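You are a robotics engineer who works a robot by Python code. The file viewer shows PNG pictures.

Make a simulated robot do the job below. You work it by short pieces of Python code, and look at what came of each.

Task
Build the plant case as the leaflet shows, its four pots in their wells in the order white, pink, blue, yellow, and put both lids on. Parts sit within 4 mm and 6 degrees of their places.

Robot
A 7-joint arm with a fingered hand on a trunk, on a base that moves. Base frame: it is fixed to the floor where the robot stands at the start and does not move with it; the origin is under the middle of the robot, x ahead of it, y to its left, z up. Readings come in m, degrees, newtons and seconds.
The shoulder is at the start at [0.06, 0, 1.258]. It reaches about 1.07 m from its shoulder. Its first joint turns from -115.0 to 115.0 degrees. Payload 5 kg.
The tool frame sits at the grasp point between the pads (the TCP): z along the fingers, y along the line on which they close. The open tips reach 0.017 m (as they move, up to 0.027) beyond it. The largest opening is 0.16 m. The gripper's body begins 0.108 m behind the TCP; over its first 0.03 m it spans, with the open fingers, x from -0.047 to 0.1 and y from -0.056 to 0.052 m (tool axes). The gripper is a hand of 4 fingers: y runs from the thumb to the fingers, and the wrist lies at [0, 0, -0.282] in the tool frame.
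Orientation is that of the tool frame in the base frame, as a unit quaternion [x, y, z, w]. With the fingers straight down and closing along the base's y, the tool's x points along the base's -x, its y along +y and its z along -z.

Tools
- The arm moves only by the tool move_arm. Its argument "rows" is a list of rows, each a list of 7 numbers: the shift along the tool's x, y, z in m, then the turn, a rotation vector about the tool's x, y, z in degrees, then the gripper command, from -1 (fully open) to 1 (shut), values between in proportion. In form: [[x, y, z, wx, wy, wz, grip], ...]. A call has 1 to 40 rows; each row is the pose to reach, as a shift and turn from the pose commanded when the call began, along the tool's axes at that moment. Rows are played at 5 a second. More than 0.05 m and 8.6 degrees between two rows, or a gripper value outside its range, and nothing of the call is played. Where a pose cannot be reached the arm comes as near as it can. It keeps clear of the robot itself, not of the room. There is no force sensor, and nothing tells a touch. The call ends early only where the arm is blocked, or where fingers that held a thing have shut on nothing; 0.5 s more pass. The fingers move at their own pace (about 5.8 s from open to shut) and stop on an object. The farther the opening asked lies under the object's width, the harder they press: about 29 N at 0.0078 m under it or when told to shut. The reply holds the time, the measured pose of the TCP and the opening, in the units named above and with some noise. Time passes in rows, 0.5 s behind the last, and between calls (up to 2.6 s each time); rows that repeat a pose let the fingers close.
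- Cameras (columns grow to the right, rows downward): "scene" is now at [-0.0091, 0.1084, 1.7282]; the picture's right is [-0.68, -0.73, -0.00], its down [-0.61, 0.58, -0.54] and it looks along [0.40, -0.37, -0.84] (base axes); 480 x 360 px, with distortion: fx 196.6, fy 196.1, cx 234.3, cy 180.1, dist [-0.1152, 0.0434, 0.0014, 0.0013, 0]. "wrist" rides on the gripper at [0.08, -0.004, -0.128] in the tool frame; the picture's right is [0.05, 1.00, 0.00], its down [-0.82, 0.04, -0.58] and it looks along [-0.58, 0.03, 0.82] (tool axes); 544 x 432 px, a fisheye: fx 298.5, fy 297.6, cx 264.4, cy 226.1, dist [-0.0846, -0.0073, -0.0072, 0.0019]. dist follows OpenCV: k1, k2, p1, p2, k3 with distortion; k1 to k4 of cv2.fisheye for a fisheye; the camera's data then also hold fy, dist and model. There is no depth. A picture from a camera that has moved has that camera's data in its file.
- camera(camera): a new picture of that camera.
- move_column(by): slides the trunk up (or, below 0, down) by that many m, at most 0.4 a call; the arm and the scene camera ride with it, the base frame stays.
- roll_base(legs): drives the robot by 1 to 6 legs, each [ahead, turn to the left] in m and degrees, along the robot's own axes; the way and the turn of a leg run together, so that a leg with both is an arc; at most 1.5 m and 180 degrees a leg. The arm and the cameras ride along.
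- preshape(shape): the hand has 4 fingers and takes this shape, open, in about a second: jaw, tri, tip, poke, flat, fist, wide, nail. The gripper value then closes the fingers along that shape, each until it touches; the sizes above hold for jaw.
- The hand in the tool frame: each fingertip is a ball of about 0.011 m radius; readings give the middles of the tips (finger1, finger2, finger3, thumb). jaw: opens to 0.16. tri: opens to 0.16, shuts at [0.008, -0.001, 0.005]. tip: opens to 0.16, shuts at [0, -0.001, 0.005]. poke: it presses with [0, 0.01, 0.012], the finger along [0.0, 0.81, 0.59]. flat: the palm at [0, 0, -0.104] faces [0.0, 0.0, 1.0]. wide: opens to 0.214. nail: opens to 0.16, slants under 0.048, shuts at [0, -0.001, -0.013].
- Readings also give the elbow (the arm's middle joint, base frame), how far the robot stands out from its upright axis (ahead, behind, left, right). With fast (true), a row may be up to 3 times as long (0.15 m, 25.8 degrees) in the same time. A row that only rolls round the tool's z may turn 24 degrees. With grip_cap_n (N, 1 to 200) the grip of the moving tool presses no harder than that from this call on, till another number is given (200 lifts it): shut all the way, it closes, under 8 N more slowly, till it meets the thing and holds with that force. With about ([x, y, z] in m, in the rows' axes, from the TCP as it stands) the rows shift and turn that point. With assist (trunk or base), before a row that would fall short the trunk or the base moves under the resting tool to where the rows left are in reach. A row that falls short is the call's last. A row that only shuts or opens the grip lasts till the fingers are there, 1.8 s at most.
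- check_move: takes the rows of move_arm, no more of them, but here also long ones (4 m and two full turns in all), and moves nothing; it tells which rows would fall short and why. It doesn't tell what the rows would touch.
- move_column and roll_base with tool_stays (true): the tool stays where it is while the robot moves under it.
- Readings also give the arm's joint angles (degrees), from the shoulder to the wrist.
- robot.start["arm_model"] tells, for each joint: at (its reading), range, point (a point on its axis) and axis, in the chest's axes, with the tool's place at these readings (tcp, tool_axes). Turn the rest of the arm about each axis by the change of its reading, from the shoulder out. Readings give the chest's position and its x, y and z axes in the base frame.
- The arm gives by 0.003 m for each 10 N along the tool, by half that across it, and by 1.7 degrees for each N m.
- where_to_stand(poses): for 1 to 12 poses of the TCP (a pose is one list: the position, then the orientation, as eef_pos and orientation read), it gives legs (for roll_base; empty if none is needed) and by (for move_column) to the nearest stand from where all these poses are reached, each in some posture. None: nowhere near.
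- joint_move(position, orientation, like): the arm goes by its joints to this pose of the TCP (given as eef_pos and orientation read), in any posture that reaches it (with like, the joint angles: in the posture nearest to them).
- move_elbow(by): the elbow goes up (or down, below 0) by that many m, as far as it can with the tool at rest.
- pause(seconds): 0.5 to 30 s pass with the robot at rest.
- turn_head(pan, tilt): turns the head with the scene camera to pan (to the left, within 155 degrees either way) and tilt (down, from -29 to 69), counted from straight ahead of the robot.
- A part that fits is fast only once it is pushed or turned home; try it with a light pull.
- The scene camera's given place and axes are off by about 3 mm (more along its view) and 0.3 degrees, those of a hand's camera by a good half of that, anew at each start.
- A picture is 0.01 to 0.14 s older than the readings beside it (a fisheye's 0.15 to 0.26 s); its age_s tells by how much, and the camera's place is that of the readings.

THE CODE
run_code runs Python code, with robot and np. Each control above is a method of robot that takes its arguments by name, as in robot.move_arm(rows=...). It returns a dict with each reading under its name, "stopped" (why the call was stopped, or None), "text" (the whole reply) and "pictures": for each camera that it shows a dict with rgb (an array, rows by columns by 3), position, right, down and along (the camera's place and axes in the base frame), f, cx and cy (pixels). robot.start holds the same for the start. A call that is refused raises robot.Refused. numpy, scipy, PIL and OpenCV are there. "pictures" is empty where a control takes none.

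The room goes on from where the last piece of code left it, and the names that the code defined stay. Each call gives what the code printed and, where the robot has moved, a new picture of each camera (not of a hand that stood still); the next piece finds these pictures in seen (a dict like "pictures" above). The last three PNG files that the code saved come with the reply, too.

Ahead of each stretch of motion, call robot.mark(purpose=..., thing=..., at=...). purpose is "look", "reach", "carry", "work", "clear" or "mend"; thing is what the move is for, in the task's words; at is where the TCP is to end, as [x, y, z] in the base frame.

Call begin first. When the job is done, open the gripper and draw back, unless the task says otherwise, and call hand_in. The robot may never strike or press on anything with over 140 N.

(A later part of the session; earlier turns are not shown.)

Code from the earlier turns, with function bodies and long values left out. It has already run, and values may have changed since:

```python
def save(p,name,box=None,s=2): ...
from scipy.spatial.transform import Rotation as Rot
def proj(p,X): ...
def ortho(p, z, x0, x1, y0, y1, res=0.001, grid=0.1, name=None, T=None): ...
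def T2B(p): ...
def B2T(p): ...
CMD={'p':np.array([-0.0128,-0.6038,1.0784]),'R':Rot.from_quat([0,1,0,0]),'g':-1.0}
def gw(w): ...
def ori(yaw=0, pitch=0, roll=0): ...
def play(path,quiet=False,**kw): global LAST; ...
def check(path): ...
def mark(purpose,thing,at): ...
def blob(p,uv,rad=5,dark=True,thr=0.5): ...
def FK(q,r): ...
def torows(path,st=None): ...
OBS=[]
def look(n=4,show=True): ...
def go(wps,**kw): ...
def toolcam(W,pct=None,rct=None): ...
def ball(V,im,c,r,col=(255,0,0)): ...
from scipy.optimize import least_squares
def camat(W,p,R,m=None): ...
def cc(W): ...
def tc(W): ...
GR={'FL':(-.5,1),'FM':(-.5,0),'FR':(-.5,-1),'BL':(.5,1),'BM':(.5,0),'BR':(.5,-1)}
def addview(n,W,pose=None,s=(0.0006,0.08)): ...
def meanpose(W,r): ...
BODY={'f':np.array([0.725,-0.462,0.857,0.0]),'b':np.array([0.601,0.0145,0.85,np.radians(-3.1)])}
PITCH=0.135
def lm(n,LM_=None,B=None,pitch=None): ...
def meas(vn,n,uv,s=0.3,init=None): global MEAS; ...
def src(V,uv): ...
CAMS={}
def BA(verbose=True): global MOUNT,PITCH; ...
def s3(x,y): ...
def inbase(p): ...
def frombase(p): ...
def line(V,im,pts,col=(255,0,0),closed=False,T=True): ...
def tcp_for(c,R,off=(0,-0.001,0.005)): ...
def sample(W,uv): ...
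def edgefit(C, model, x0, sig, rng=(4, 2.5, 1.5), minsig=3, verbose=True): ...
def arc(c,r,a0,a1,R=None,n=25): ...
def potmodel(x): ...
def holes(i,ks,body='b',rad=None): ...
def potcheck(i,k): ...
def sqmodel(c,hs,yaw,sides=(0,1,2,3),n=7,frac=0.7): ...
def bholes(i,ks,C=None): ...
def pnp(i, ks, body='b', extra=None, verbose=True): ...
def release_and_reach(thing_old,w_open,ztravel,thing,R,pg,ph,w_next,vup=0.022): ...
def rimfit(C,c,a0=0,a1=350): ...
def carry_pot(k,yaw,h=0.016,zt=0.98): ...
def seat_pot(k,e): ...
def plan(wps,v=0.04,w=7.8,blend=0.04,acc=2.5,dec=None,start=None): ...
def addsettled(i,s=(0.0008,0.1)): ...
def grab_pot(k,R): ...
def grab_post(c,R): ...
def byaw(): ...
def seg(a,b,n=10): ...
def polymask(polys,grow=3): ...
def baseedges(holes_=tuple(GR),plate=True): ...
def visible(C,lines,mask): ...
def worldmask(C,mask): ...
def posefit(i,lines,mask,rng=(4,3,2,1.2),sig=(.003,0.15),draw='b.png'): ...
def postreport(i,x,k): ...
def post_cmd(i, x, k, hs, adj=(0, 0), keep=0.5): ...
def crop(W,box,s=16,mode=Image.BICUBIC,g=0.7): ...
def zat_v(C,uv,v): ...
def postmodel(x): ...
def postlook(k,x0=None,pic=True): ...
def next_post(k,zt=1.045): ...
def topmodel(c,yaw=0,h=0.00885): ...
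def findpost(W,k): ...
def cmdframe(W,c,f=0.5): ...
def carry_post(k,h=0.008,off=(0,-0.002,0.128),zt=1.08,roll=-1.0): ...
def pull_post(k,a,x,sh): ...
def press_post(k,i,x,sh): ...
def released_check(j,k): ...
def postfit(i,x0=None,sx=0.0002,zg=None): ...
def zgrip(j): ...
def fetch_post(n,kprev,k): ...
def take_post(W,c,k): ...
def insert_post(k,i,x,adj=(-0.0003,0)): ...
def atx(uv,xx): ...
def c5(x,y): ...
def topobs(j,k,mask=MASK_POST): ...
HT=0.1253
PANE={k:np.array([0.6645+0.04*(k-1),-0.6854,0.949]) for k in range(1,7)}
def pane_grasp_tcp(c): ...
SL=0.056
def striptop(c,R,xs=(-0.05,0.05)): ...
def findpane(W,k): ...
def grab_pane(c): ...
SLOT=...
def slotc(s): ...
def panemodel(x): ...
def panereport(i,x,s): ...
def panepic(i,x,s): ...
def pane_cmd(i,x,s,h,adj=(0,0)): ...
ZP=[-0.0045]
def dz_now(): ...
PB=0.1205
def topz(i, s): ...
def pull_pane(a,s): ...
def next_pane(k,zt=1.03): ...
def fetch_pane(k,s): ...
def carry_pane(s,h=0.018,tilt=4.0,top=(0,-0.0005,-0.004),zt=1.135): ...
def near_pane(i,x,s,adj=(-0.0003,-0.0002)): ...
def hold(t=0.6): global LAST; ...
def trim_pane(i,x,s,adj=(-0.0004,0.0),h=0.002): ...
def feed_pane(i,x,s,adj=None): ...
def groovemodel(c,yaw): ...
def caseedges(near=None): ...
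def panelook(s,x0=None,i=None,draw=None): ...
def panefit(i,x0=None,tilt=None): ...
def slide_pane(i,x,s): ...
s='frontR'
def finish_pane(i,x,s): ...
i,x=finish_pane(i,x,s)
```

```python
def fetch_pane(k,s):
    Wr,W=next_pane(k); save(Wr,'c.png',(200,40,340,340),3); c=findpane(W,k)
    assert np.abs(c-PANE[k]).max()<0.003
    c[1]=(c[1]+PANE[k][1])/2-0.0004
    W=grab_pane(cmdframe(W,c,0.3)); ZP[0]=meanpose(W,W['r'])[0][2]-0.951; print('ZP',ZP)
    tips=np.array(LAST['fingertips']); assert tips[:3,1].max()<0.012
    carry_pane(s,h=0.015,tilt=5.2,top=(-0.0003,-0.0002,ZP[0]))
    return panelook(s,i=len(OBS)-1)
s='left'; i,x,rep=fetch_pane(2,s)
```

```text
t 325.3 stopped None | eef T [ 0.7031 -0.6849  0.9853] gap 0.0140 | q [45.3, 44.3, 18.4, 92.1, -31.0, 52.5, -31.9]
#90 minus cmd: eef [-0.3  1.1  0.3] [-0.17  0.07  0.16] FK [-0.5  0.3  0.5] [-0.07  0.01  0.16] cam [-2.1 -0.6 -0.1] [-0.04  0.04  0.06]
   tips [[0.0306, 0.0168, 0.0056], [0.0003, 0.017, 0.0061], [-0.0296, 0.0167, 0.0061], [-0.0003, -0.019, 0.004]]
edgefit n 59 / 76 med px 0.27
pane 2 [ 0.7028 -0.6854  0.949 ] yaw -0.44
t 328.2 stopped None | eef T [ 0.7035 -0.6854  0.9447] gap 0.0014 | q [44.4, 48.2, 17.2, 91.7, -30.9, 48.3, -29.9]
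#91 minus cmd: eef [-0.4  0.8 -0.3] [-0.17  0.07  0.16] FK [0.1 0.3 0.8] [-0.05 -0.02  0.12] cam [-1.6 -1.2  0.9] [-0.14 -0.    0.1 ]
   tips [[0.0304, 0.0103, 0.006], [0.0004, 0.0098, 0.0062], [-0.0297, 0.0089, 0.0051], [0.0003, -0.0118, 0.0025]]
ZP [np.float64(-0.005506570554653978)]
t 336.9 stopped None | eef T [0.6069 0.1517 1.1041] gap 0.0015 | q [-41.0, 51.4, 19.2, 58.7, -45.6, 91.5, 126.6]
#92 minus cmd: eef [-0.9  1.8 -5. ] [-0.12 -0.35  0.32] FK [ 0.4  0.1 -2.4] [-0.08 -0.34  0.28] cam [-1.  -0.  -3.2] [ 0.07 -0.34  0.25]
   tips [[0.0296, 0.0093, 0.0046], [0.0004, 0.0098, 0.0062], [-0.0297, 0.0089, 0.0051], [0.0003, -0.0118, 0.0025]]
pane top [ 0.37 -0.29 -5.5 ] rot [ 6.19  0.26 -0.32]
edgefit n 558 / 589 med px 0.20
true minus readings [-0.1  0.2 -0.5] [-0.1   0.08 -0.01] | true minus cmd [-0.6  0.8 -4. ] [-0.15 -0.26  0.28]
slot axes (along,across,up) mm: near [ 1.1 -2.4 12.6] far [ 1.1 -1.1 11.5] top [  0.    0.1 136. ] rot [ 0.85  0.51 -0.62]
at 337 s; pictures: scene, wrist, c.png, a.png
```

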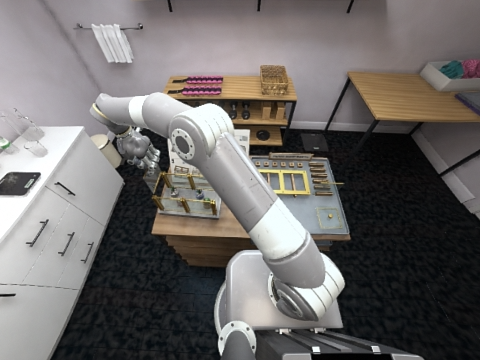

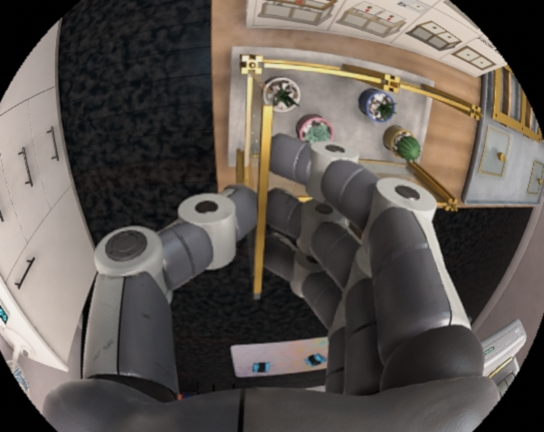

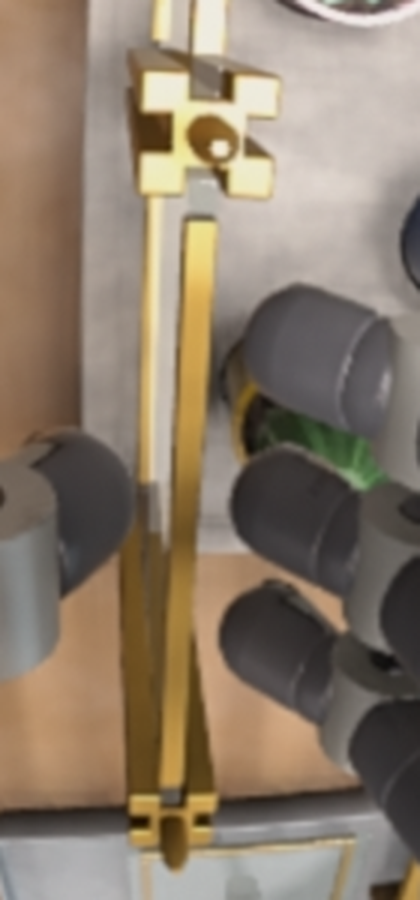

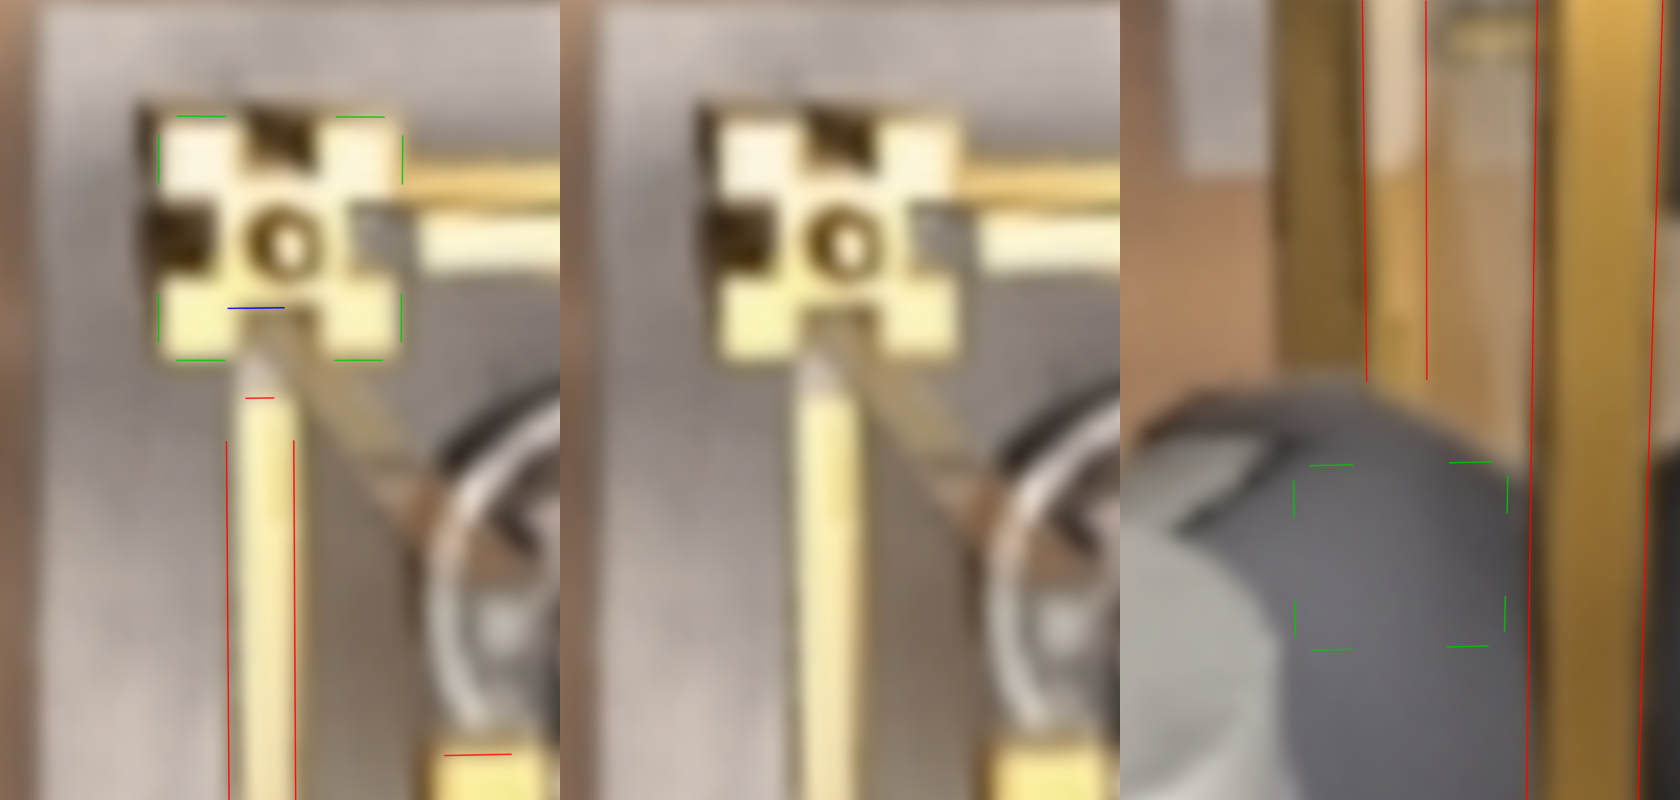

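```python
def panemodel(x):
    R=Rot.from_rotvec(x[3:6]); f=lambda a,b,n: x[:3]+R.apply(seg(a,b,n)); w=0.00215
    return striptop(x[:3],R)+[f([0.053,w,PB],[-0.044,w,PB],70),f([0.053,-w,PB],[-0.044,-w,PB],70),f([SL,-.001,PB],[SL,.001,PB],8)]
i,x,rep=panelook(s,x,i=i)
i,x=finish_pane(i,x,s)
```

```text
pane top [ 0.38 -0.28 -5.49] rot [ 6.1   0.25 -0.21]
edgefit n 558 / 589 med px 0.20
true minus readings [-0.1  0.2 -0.5] [-0.1   0.08 -0.01] | true minus cmd [-0.6  0.8 -4. ] [-0.15 -0.26  0.28]
slot axes (along,across,up) mm: near [ 1.1 -2.1 12.6] far [ 1.1 -1.  11.5] top [  0.    0.1 136. ] rot [ 0.76  0.51 -0.5 ]
t 338.2 stopped None | eef T [0.6077 0.1506 1.0978] gap 0.0015 | q [-41.5, 53.0, 18.7, 56.9, -45.8, 93.2, 126.3]
#93 minus cmd: eef [ 0.2  0.6 -2.8] [-0.24  0.1   0.06] FK [ 0.1  0.9 -2.3] [-0.23  0.02 -0.08] cam [-0.5  1.1 -2.1] [-0.2  -0.07 -0.21]
   tips [[0.0296, 0.0093, 0.0046], [0.0004, 0.0098, 0.0062], [-0.0297, 0.0089, 0.0051], [0.0003, -0.0118, 0.0025]]
pane top [ 0.47 -0.33 -5.52] rot [ 5.84  0.3  -0.25]
edgefit n 560 / 590 med px 0.20
true minus readings [-0.8 -0.3 -0.5] [-0.09  0.   -0.02] | true minus cmd [-0.9  0.6 -2.9] [-0.31  0.02 -0.09]
slot axes (along,across,up) mm: near [-0.8  1.5  4.4] far [-0.8  0.7  4.8] top [ -0.3   0.2 128.6] rot [-0.44 -0.23  0.33]
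slot axes (along,across,up) mm: near [-0.8  1.5  4.4] far [-0.8  0.7  4.8] top [ -0.3   0.2 128.6] rot [-0.44 -0.23  0.33]
t 340.1 stopped None | eef T [0.6079 0.1514 1.0864] gap 0.0015 | q [-41.6, 53.8, 18.5, 57.2, -45.4, 91.8, 127.0]
#94 minus cmd: eef [ 0.2  0.4 -1.6] [-0.24  0.1   0.06] FK [ 0.4  0.4 -1.6] [-0.26 -0.03 -0.05] cam [-1.   2.7 -2.7] [-0.18  0.07 -0.16]
   tips [[0.0296, 0.0093, 0.0046], [0.0004, 0.0098, 0.0062], [-0.0297, 0.0089, 0.0051], [0.0003, -0.0118, 0.0025]]
pane top [ 0.43 -0.37 -5.48] rot [ 5.47  0.26 -0.21]
edgefit n 544 / 590 med px 0.20
true minus readings [-0.5  0.1  0.1] [-0.17  0.03 -0.  ] | true minus cmd [-0.7  1.2 -1.8] [-0.4   0.07 -0.05]
slot axes (along,across,up) mm: near [-0.7  0.7 -7.3] far [-0.7 -0.  -6.6] top [  0.   -1.6 117. ] rot [-0.9  -0.32  0.33]
dz -0.002532111842878715 -0.0015713740108254104
slot axes (along,across,up) mm: near [-0.7  0.7 -7.3] far [-0.7 -0.  -6.6] top [  0.   -1.6 117. ] rot [-0.9  -0.32  0.33]
t 343.3 stopped None | eef T [0.6067 0.1504 0.9686] gap 0.0016 | q [-40.9, 61.9, 19.1, 60.6, -43.8, 78.1, 134.7]
#95 minus cmd: eef [-0.7  0.2  3. ] [-0.09 -0.12 -0.15] FK [-1.1  0.5  1.2] [-0.17 -0.08 -0.07] cam [-1.6  0.8  2.2] [-0.02 -0.16 -0.12]
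   tips [[0.0296, 0.0093, 0.0046], [0.0004, 0.0098, 0.0062], [-0.0297, 0.0089, 0.0051], [0.0003, -0.0118, 0.0025]]
edgefit n 327 / 395 med px 0.21
true minus readings [ 0.4  0.  -0.8] [-0.09  0.11 -0.03] | true minus cmd [-0.8  0.5  1.3] [-0.19 -0.01 -0.15]
top under post tops (mm) -2.0486640332713355
at 343 s; pictures: scene, wrist, a.png, b.png
```

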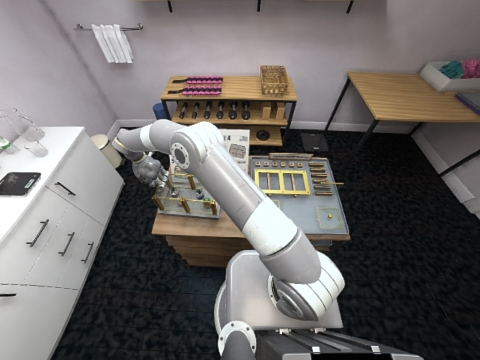

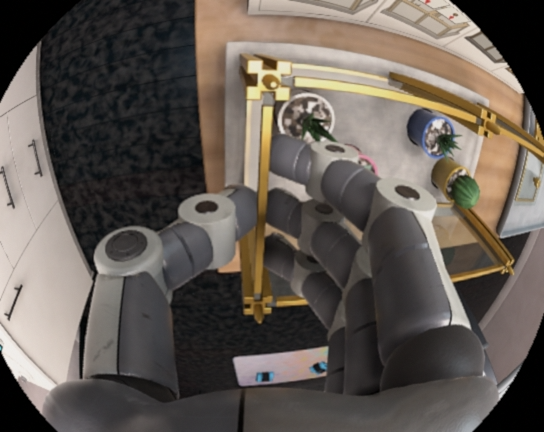

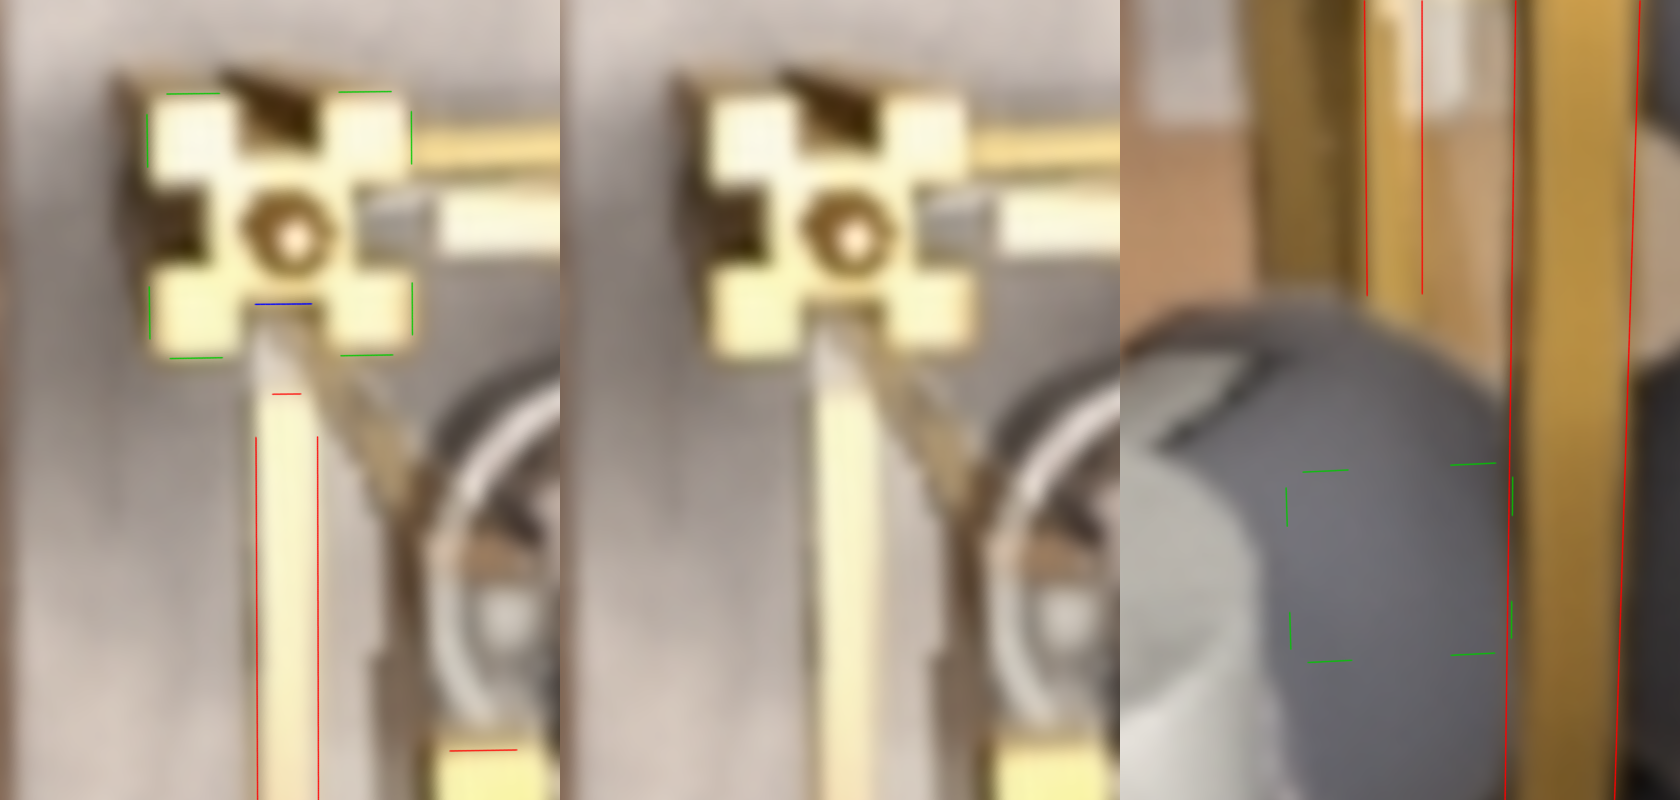

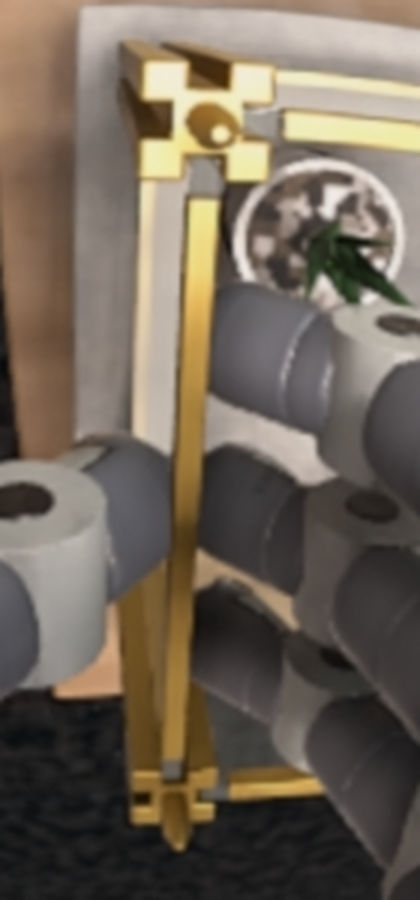

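```python
s='right'; i,x,rep=fetch_pane(1,s); print(LAST['elbow'])
```

```text
t 351.3 stopped None | eef T [ 0.6626 -0.6854  0.9851] gap 0.0134 | q [58.5, 43.7, 32.4, 99.5, -44.5, 51.9, -23.0]
#97 minus cmd: eef [-0.8  0.6  0.1] [-0.1   0.17  0.07] FK [-0.8  1.3  1.4] [-0.13  0.05  0.01] cam [-2.4 -1.1 -0.2] [ 0.01  0.13 -0.07]
   tips [[0.0298, 0.0174, 0.0065], [0.0, 0.0169, 0.006], [-0.03, 0.0172, 0.0062], [0.0, -0.0196, 0.0035]]
edgefit n 45 / 76 med px 0.21
pane 1 [ 0.6631 -0.6841  0.949 ] yaw -0.36
t 354.5 stopped None | eef T [ 0.6653 -0.6832  0.9452] gap 0.0002 | q [56.4, 47.6, 29.9, 99.1, -45.4, 47.6, -19.9]
#98 minus cmd: eef [1.  2.3 0.2] [-0.07  0.01  0.  ] FK [0.6 2.8 1. ] [-0.1   0.05 -0.12] cam [-0.6  0.3 -0.5] [-0.12  0.18 -0.14]
   tips [[0.0298, 0.0082, 0.0065], [-0.0003, 0.0092, 0.0055], [-0.0302, 0.0097, 0.0054], [0.0001, -0.0119, 0.0053]]
ZP [np.float64(-0.005776863792516407)]
t 361.5 stopped None | eef T [ 0.5918 -0.1191  1.107 ] gap 0.0002 | q [-2.0, 25.9, 38.2, 107.5, -41.9, 67.5, 128.0]
#99 minus cmd: eef [-1.4  0.1 -1.8] [-0.06  0.    0.17] FK [-0.6  3.5 -0.2] [-0.05 -0.11  0.15] cam [-2.4  0.2 -0.8] [ 0.01  0.02 -0.03]
   tips [[0.0299, 0.0093, 0.007], [-0.0003, 0.0092, 0.0055], [-0.0302, 0.0097, 0.0054], [0.0001, -0.0119, 0.0053]]
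pane top [-0.8  -0.44 -5.73] rot [ 4.82 -0.35 -1.59]
edgefit n 590 / 679 med px 0.20
true minus readings [ 0.1  0.  -0.6] [-0.02  0.06 -0.1 ] | true minus cmd [-1.3  1.3 -1.5] [-0.05  0.03  0.  ]
slot axes (along,across,up) mm: near [-2.8 -1.2 13.9] far [-2.8  2.2 14.9] top [ -1.8  -0.5 138.4] rot [-0.43 -0.45 -1.57]
[0.2352, -0.4529, 1.5958]
at 361 s; pictures: scene, wrist, c.png, a.png
```

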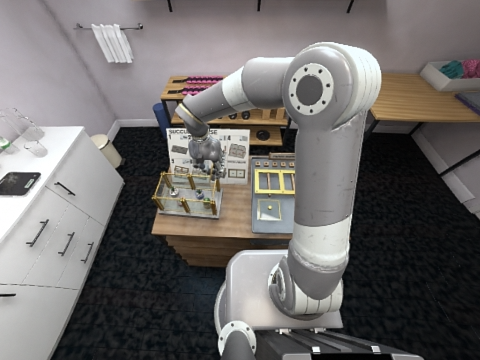

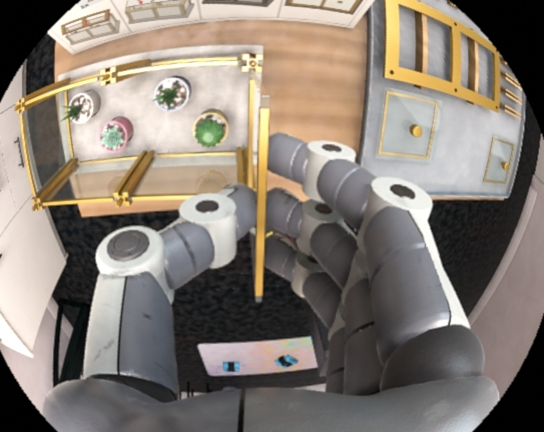

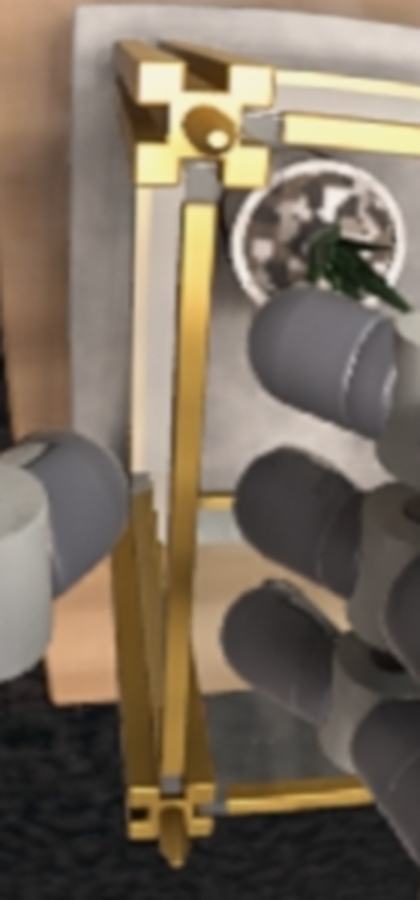

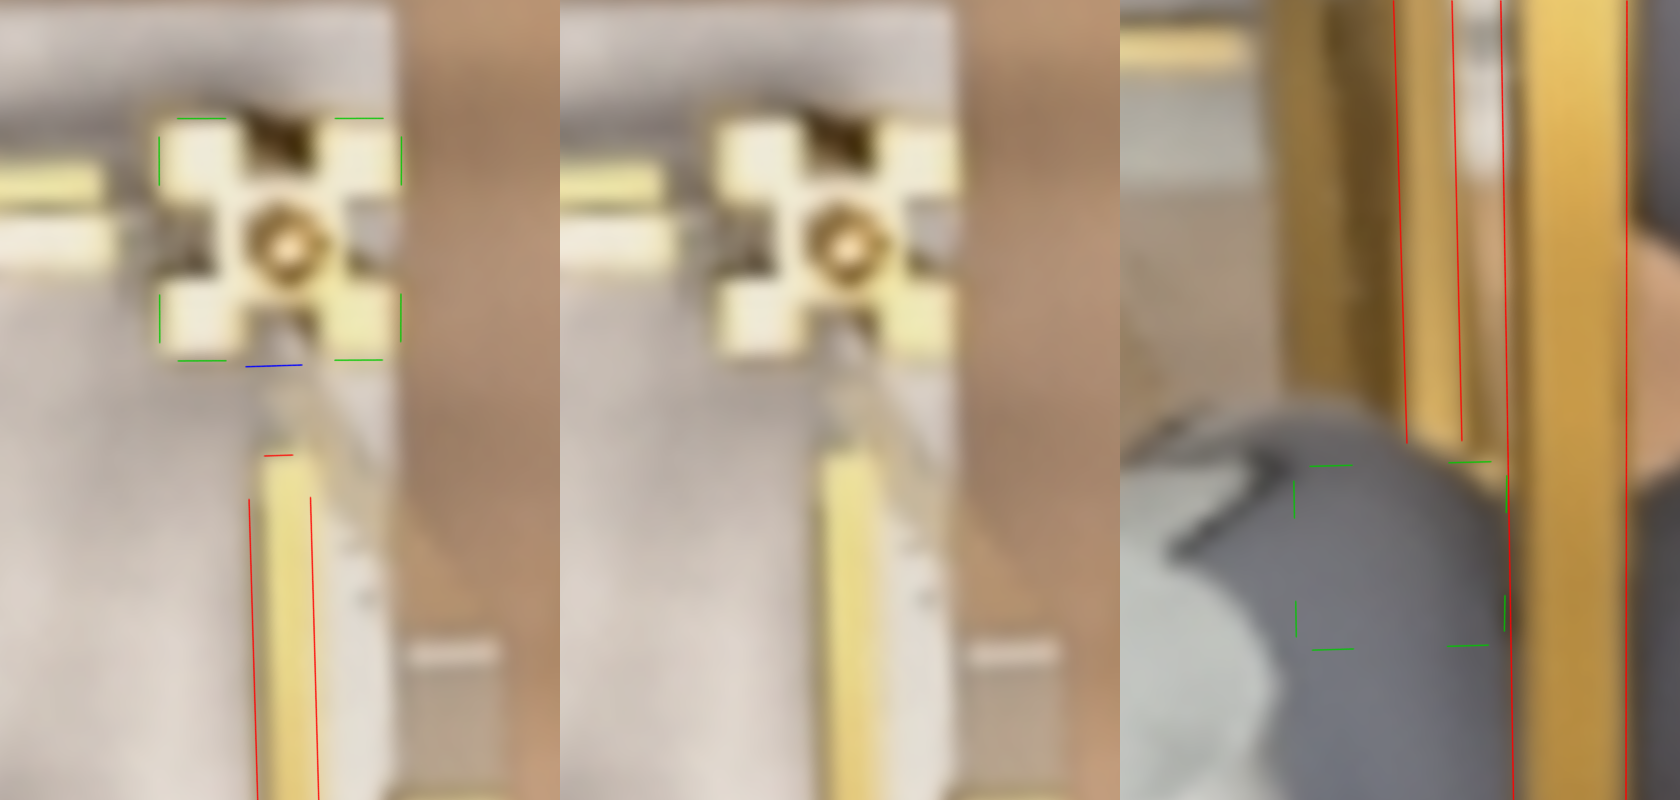

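```python
i,x=finish_pane(i,x,s)
f=BODY['f']; print(f)
def fromframe(p):
    b=BODY['f']; return Rot.from_euler('z',b[3]).apply(np.array(p,float))+b[:3]
a=ortho(CAMS[0],0,-0.1,0.1,-0.16,0.1,0.00025,grid=0.01,T=lambda p:T2B(fromframe(p)),name='c.png')
```

```text
t 362.9 stopped None | eef T [ 0.5947 -0.1188  1.0972] gap 0.0002 | q [-2.3, 26.8, 37.3, 108.0, -41.8, 65.6, 130.5]
#100 minus cmd: eef [-0.1  1.  -0.7] [0.03 0.12 0.03] FK [ 0.2  1.9 -0.8] [-0.23  0.19 -0.14] cam [-2.   0.3 -0.4] [-0.2   0.14 -0.16]
   tips [[0.0299, 0.0093, 0.007], [-0.0003, 0.0092, 0.0055], [-0.0302, 0.0097, 0.0054], [0.0001, -0.0119, 0.0053]]
pane top [-0.74 -0.45 -5.73] rot [ 4.84 -0.75 -1.48]
edgefit n 587 / 678 med px 0.20
true minus readings [ 0.5  0.9 -0. ] [-0.17  0.11 -0.02] | true minus cmd [-0.1  2.  -0.7] [-0.31  0.26 -0.1 ]
slot axes (along,across,up) mm: near [-0.2 -0.   3.7] far [-0.2 -0.5  5. ] top [  1.1  -0.8 128.4] rot [-0.24 -0.61  0.24]
slot axes (along,across,up) mm: near [-0.2 -0.   3.7] far [-0.2 -0.5  5. ] top [  1.1  -0.8 128.4] rot [-0.24 -0.61  0.24]
t 364.8 stopped None | eef T [ 0.5934 -0.1195  1.083 ] gap 0.0002 | q [-2.8, 27.7, 36.7, 108.8, -42.0, 63.6, 131.8]
#101 minus cmd: eef [-1.   0.6 -2.5] [0.03 0.12 0.03] FK [-0.5  2.2 -1. ] [-0.12  0.13 -0.  ] cam [-0.1 -0.6 -1. ] [-0.18  0.14 -0.12]
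   tips [[0.0299, 0.0093, 0.007], [-0.0003, 0.0092, 0.0055], [-0.0302, 0.0097, 0.0054], [0.0001, -0.0119, 0.0053]]
pane top [-0.42 -0.24 -5.74] rot [ 6.    0.82 -1.64]
edgefit n 571 / 673 med px 0.20
true minus readings [-0.  -0.6 -0.4] [-0.17  0.13 -0.12] | true minus cmd [-0.5  0.1 -1.9] [-0.26  0.26 -0.14]
slot axes (along,across,up) mm: near [ 2.8 -0.4 -8.2] far [  2.8  -0.5 -10.3] top [  0.7   1.6 114.7] rot [0.94 0.97 0.05]
dz -0.0007472709693669977 -0.0017494598587246557
slot axes (along,across,up) mm: near [ 2.8 -0.4 -8.2] far [  2.8  -0.5 -10.3] top [  0.7   1.6 114.7] rot [0.94 0.97 0.05]
t 367.7 stopped None | eef T [ 0.5929 -0.118   0.969 ] gap 0.0002 | q [-7.5, 39.7, 31.2, 110.9, -48.9, 49.8, 145.3]
#102 minus cmd: eef [-0.7  1.1  3.6] [-0.06 -0.01  0.04] FK [-0.  -0.2  2.3] [-0.26  0.07 -0.09] cam [-2.1  0.7  1.3] [-0.02  0.07 -0.1 ]
   tips [[0.0296, 0.0087, 0.007], [-0.0003, 0.0092, 0.0055], [-0.0302, 0.0097, 0.0054], [0.0001, -0.0119, 0.0053]]
edgefit n 346 / 405 med px 0.21
true minus readings [-0.2  0.1 -1.4] [ 0.05  0.21 -0.01] | true minus cmd [-1.2  0.6  1. ] [-0.06  0.25 -0.07]
top under post tops (mm) -2.3126389543557666
[ 0.724  -0.4578  0.8582 -0.0041]
at 368 s; pictures: scene, wrist, a.png, b.png, c.png
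```

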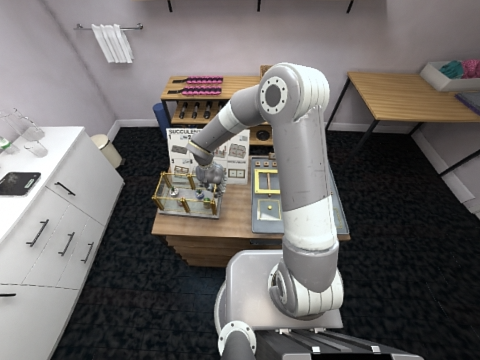

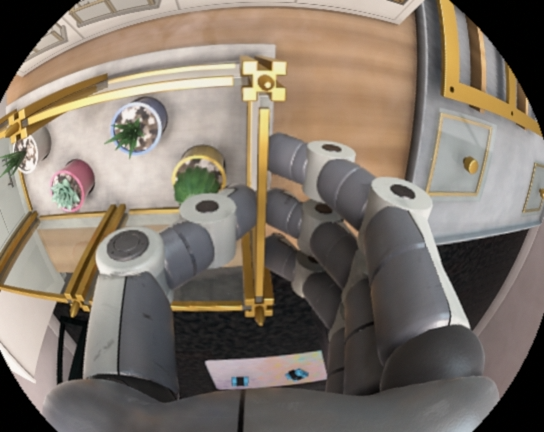

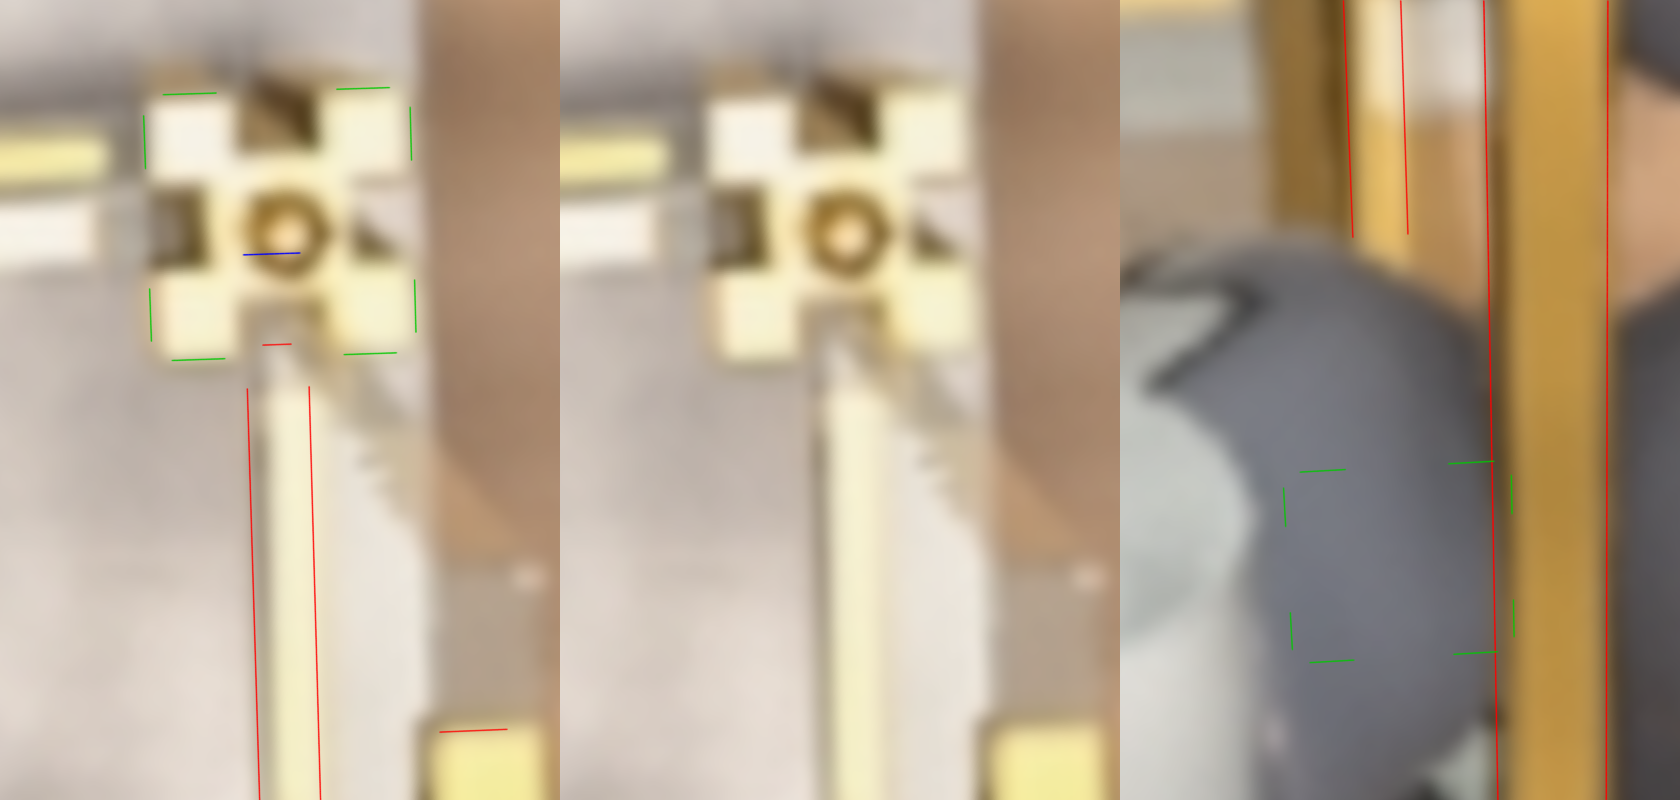

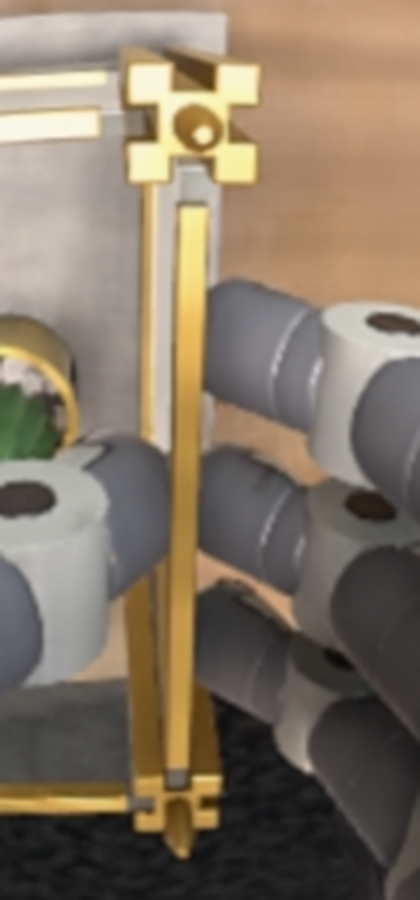

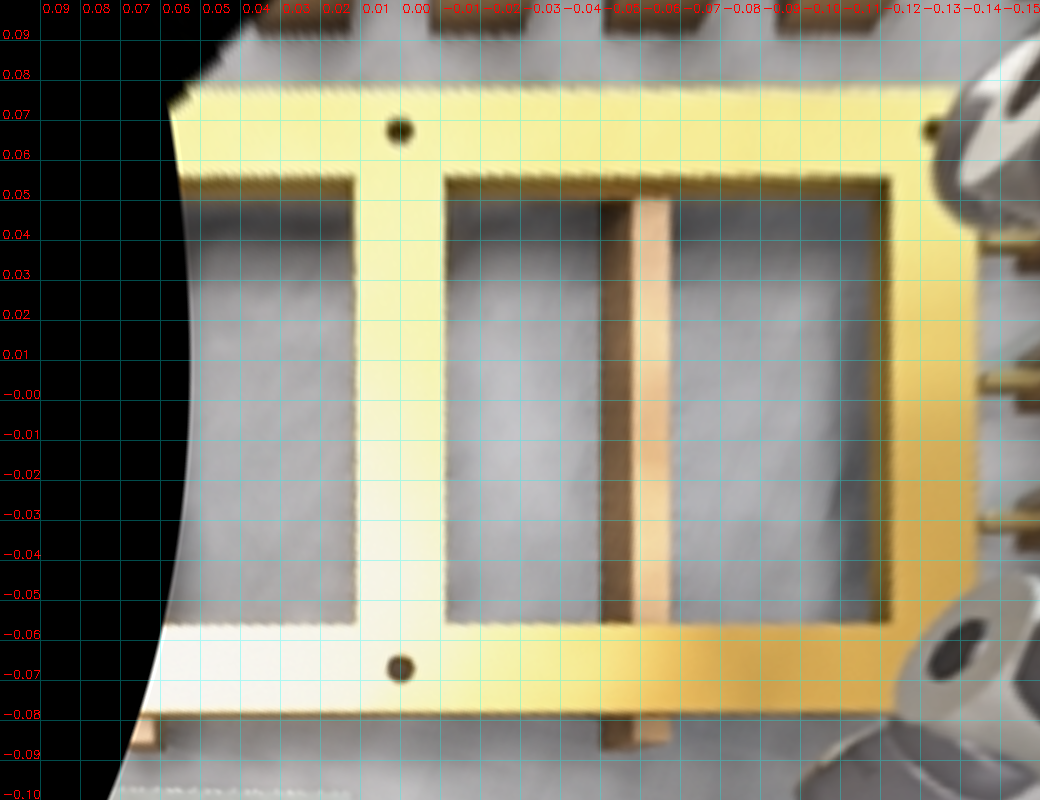

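```python
FT=0.0065
RF=ori(180+np.degrees(BODY['f'][3]),0,-3.0)
def frame_tcp(c): return tcp_for(np.array(c)-[0,0,FT/2],RF,(0,-0.0005,0.0047))
pg=frame_tcp(BODY['f'][:3]); ph=pg+[0,0,0.045]; p0=CMD['p'].copy()
mark('clear','pane',np.r_[p0[:2],1.03])
play([(p0,CMD['R'],gw(0.018))],grip_cap_n=200,quiet=True); Wr=look(show=False); save(Wr,'c.png',None,2.5)
mark('reach','top frame',pg)
go([(np.r_[p0[:2],1.035],None,None,0.02),(np.r_[ph[:2],1.0],RF,gw(0.038),0.046),(ph,RF,None,0.02)],blend=[0.025,0.05],dec=[0.7,0.45,0.25,0.1,0.02])
W=look(); i=len(OBS)-1; C=camat(W,*meanpose(W,W['r']))
a=ortho(C,0,-0.1,0.1,-0.16,0.16,0.0002,grid=0.01,T=lambda p:T2B(fromframe(p)),name='a.png')
```

```text
t 373.3 stopped None | eef T [ 0.7245 -0.4574  0.9041] gap 0.0371 | q [27.5, 49.7, 25.2, 101.6, -49.4, 43.4, 102.2]
#104 minus cmd: eef [ 0.5  0.6 -0.5] [-0.15  0.03 -0.01] FK [-0.4  0.9 -0.5] [-0.12 -0.07 -0.  ] cam [-0.9  0.8 -0. ] [ 0.01  0.   -0.13]
   tips [[0.0301, 0.0297, 0.0055], [-0.0005, 0.029, 0.006], [-0.0303, 0.0287, 0.0059], [0.0006, -0.0322, 0.0036]]
at 373 s; pictures: scene, wrist, c.png, a.png
```

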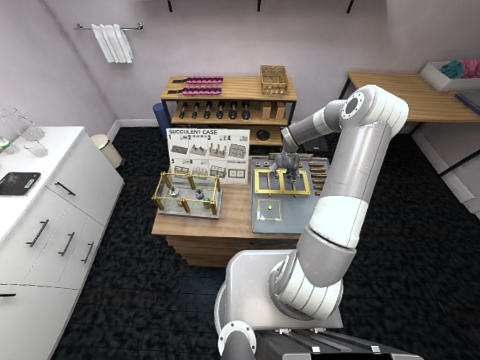

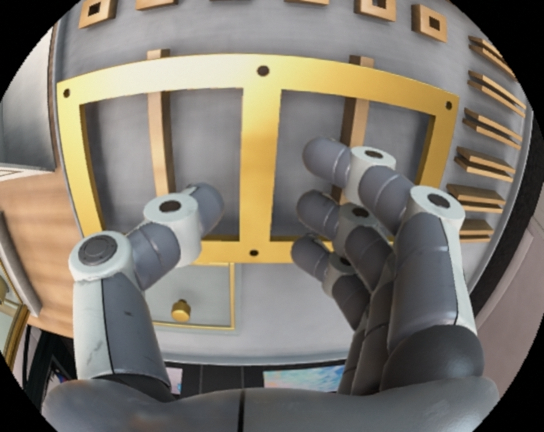

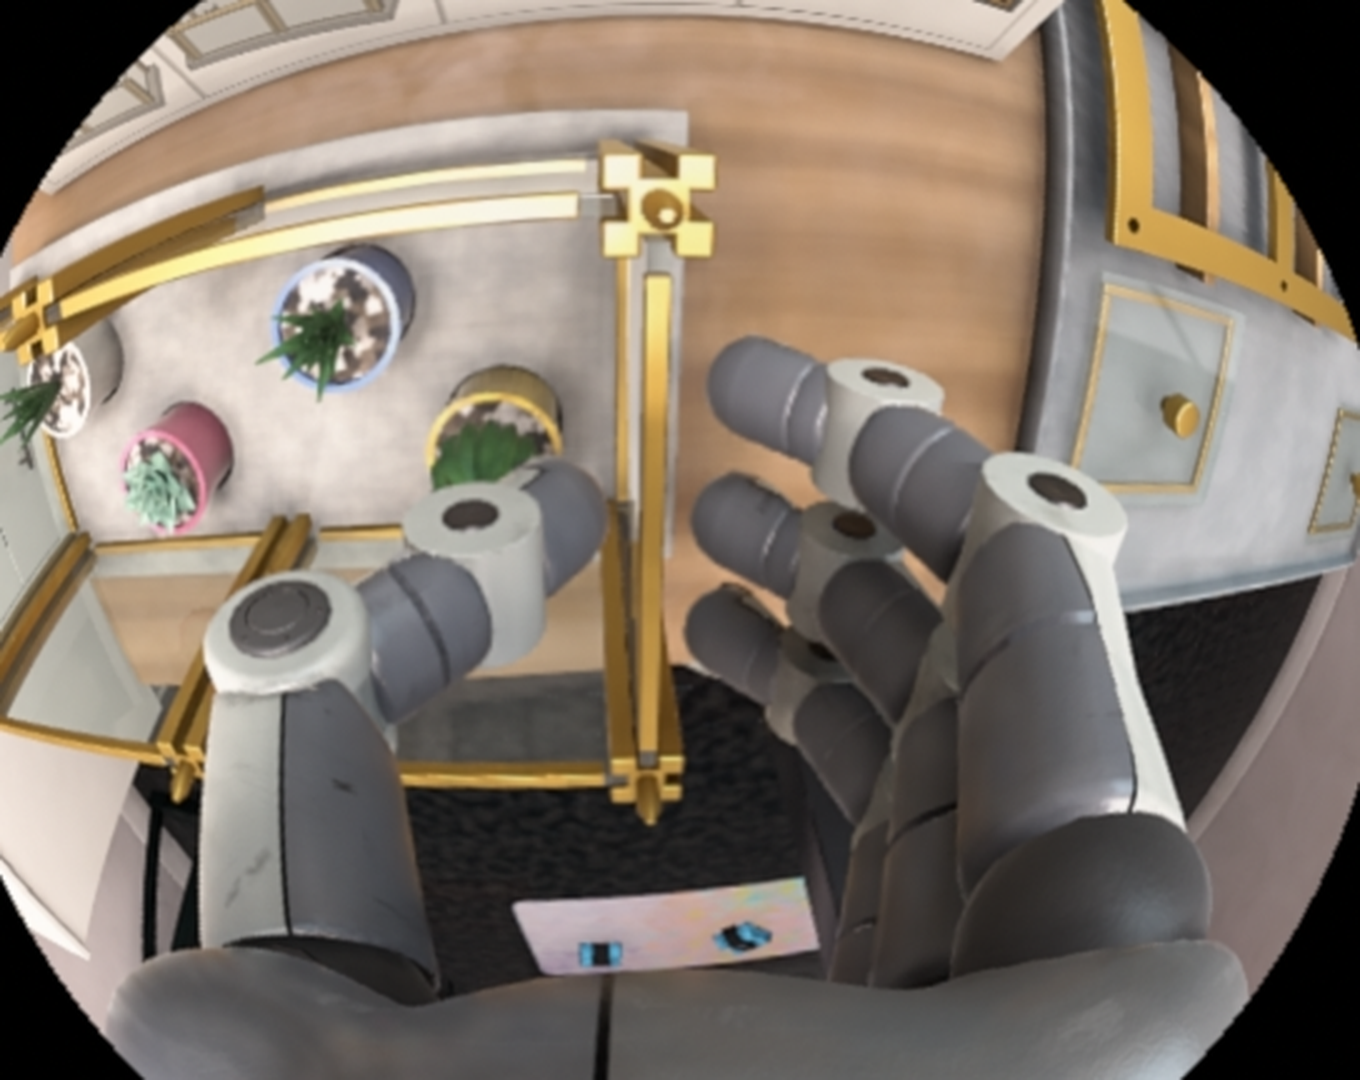

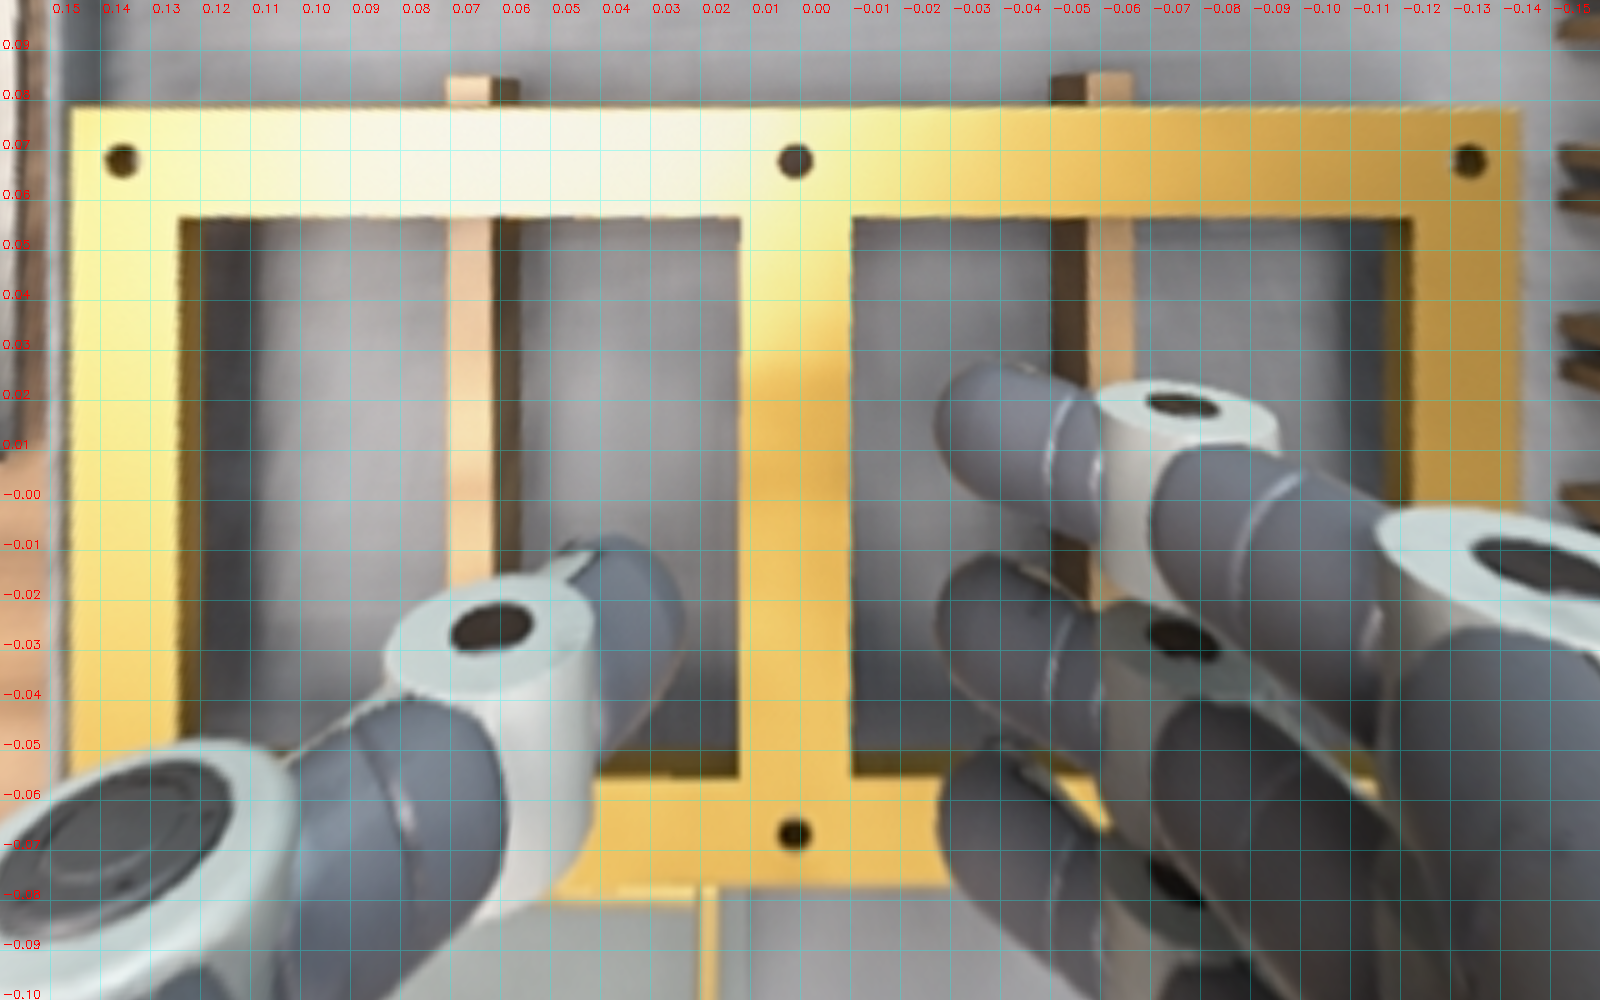

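```python
FT=0.0068
pg=frame_tcp(BODY['f'][:3]+[0.0005,0.0005,0])
path=plan([(pg,RF,None)],v=0.011); ch=check(path); assert ch.startswith('every'),ch
path.append((pg,RF,gw(0.011)))
mark('reach','top frame',pg); play(path); W=look(); i=len(OBS)-1
FHOLE={k:np.array([GR[k][0]*PITCH,-GR[k][1]*PITCH,0]) for k in GR}   # in frame axes like the tool's (x rear, y right, z down)
def framefit(i,x0=None,ks=('BL','BM','BR','FM')):
    W=OBS[i]; Ct=tc(W); x=np.array([0,0,0.0013,np.radians(3),0,0]) if x0 is None else np.array(x0); xp=x.copy()
    P3=lambda x: x[:3]+Rot.from_rotvec(x[3:]).apply([FHOLE[k] for k in ks])
    for it in range(2):
        uv=[]
        for k,X in zip(ks,P3(x)):
            r_=int(298*0.0065/np.linalg.norm(X-Ct['position']))+(0 if k=='BM' else -1); uv.append(blob(W,proj(Ct,X)[0],r_))
        sol=least_squares(lambda y: np.r_[(proj(Ct,P3(y))-uv).ravel()/0.2,(y-xp)/[.005,.005,.005,.05,.03,.05]],x,x_scale=.001); x=sol.x
    print('frame in tool',np.round(x[:3]*1000,2),np.round(np.degrees(x[3:]),2),'res',np.round(sol.fun[:2*len(ks)]*0.2,1)); return x
xf=framefit(i); xf0=xf.copy()
p,R=meanpose(W,W['r']); print('level error by readings',B2T((R*Rot.from_rotvec(xf[3:])*ori(180+np.degrees(BODY['f'][3])).inv()).as_rotvec(degrees=True)),B2T(p+R.apply(xf[:3])))
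save(W,'a.png',None,2.5)
```

```text
t 376.3 stopped None | eef T [ 0.7239 -0.4571  0.8591] gap 0.0205 | q [25.0, 54.6, 22.0, 99.9, -50.2, 39.1, 105.2]
#105 minus cmd: eef [-0.6  0.4 -0.4] [-0.26  0.01 -0.01] FK [-1.2  0.6 -1.1] [-0.22  0.03  0.01] cam [-0.4  0.1  0.5] [-0.15 -0.16 -0.24]
   tips [[0.0297, 0.0192, 0.0055], [0.0004, 0.0189, 0.0059], [-0.03, 0.0182, 0.0054], [-0.001, -0.0192, 0.003]]
frame in tool [ 0.14 -0.04 -1.74] [ 1.67  1.24 -0.04] res [-0.1 -0.3 -0.1  0.3  0.1 -0.2  0.1  0. ]
level error by readings [-1.5454 -1.2753 -0.0036] [ 0.7239 -0.457   0.8609]
at 376 s; pictures: scene, wrist, a.png
```

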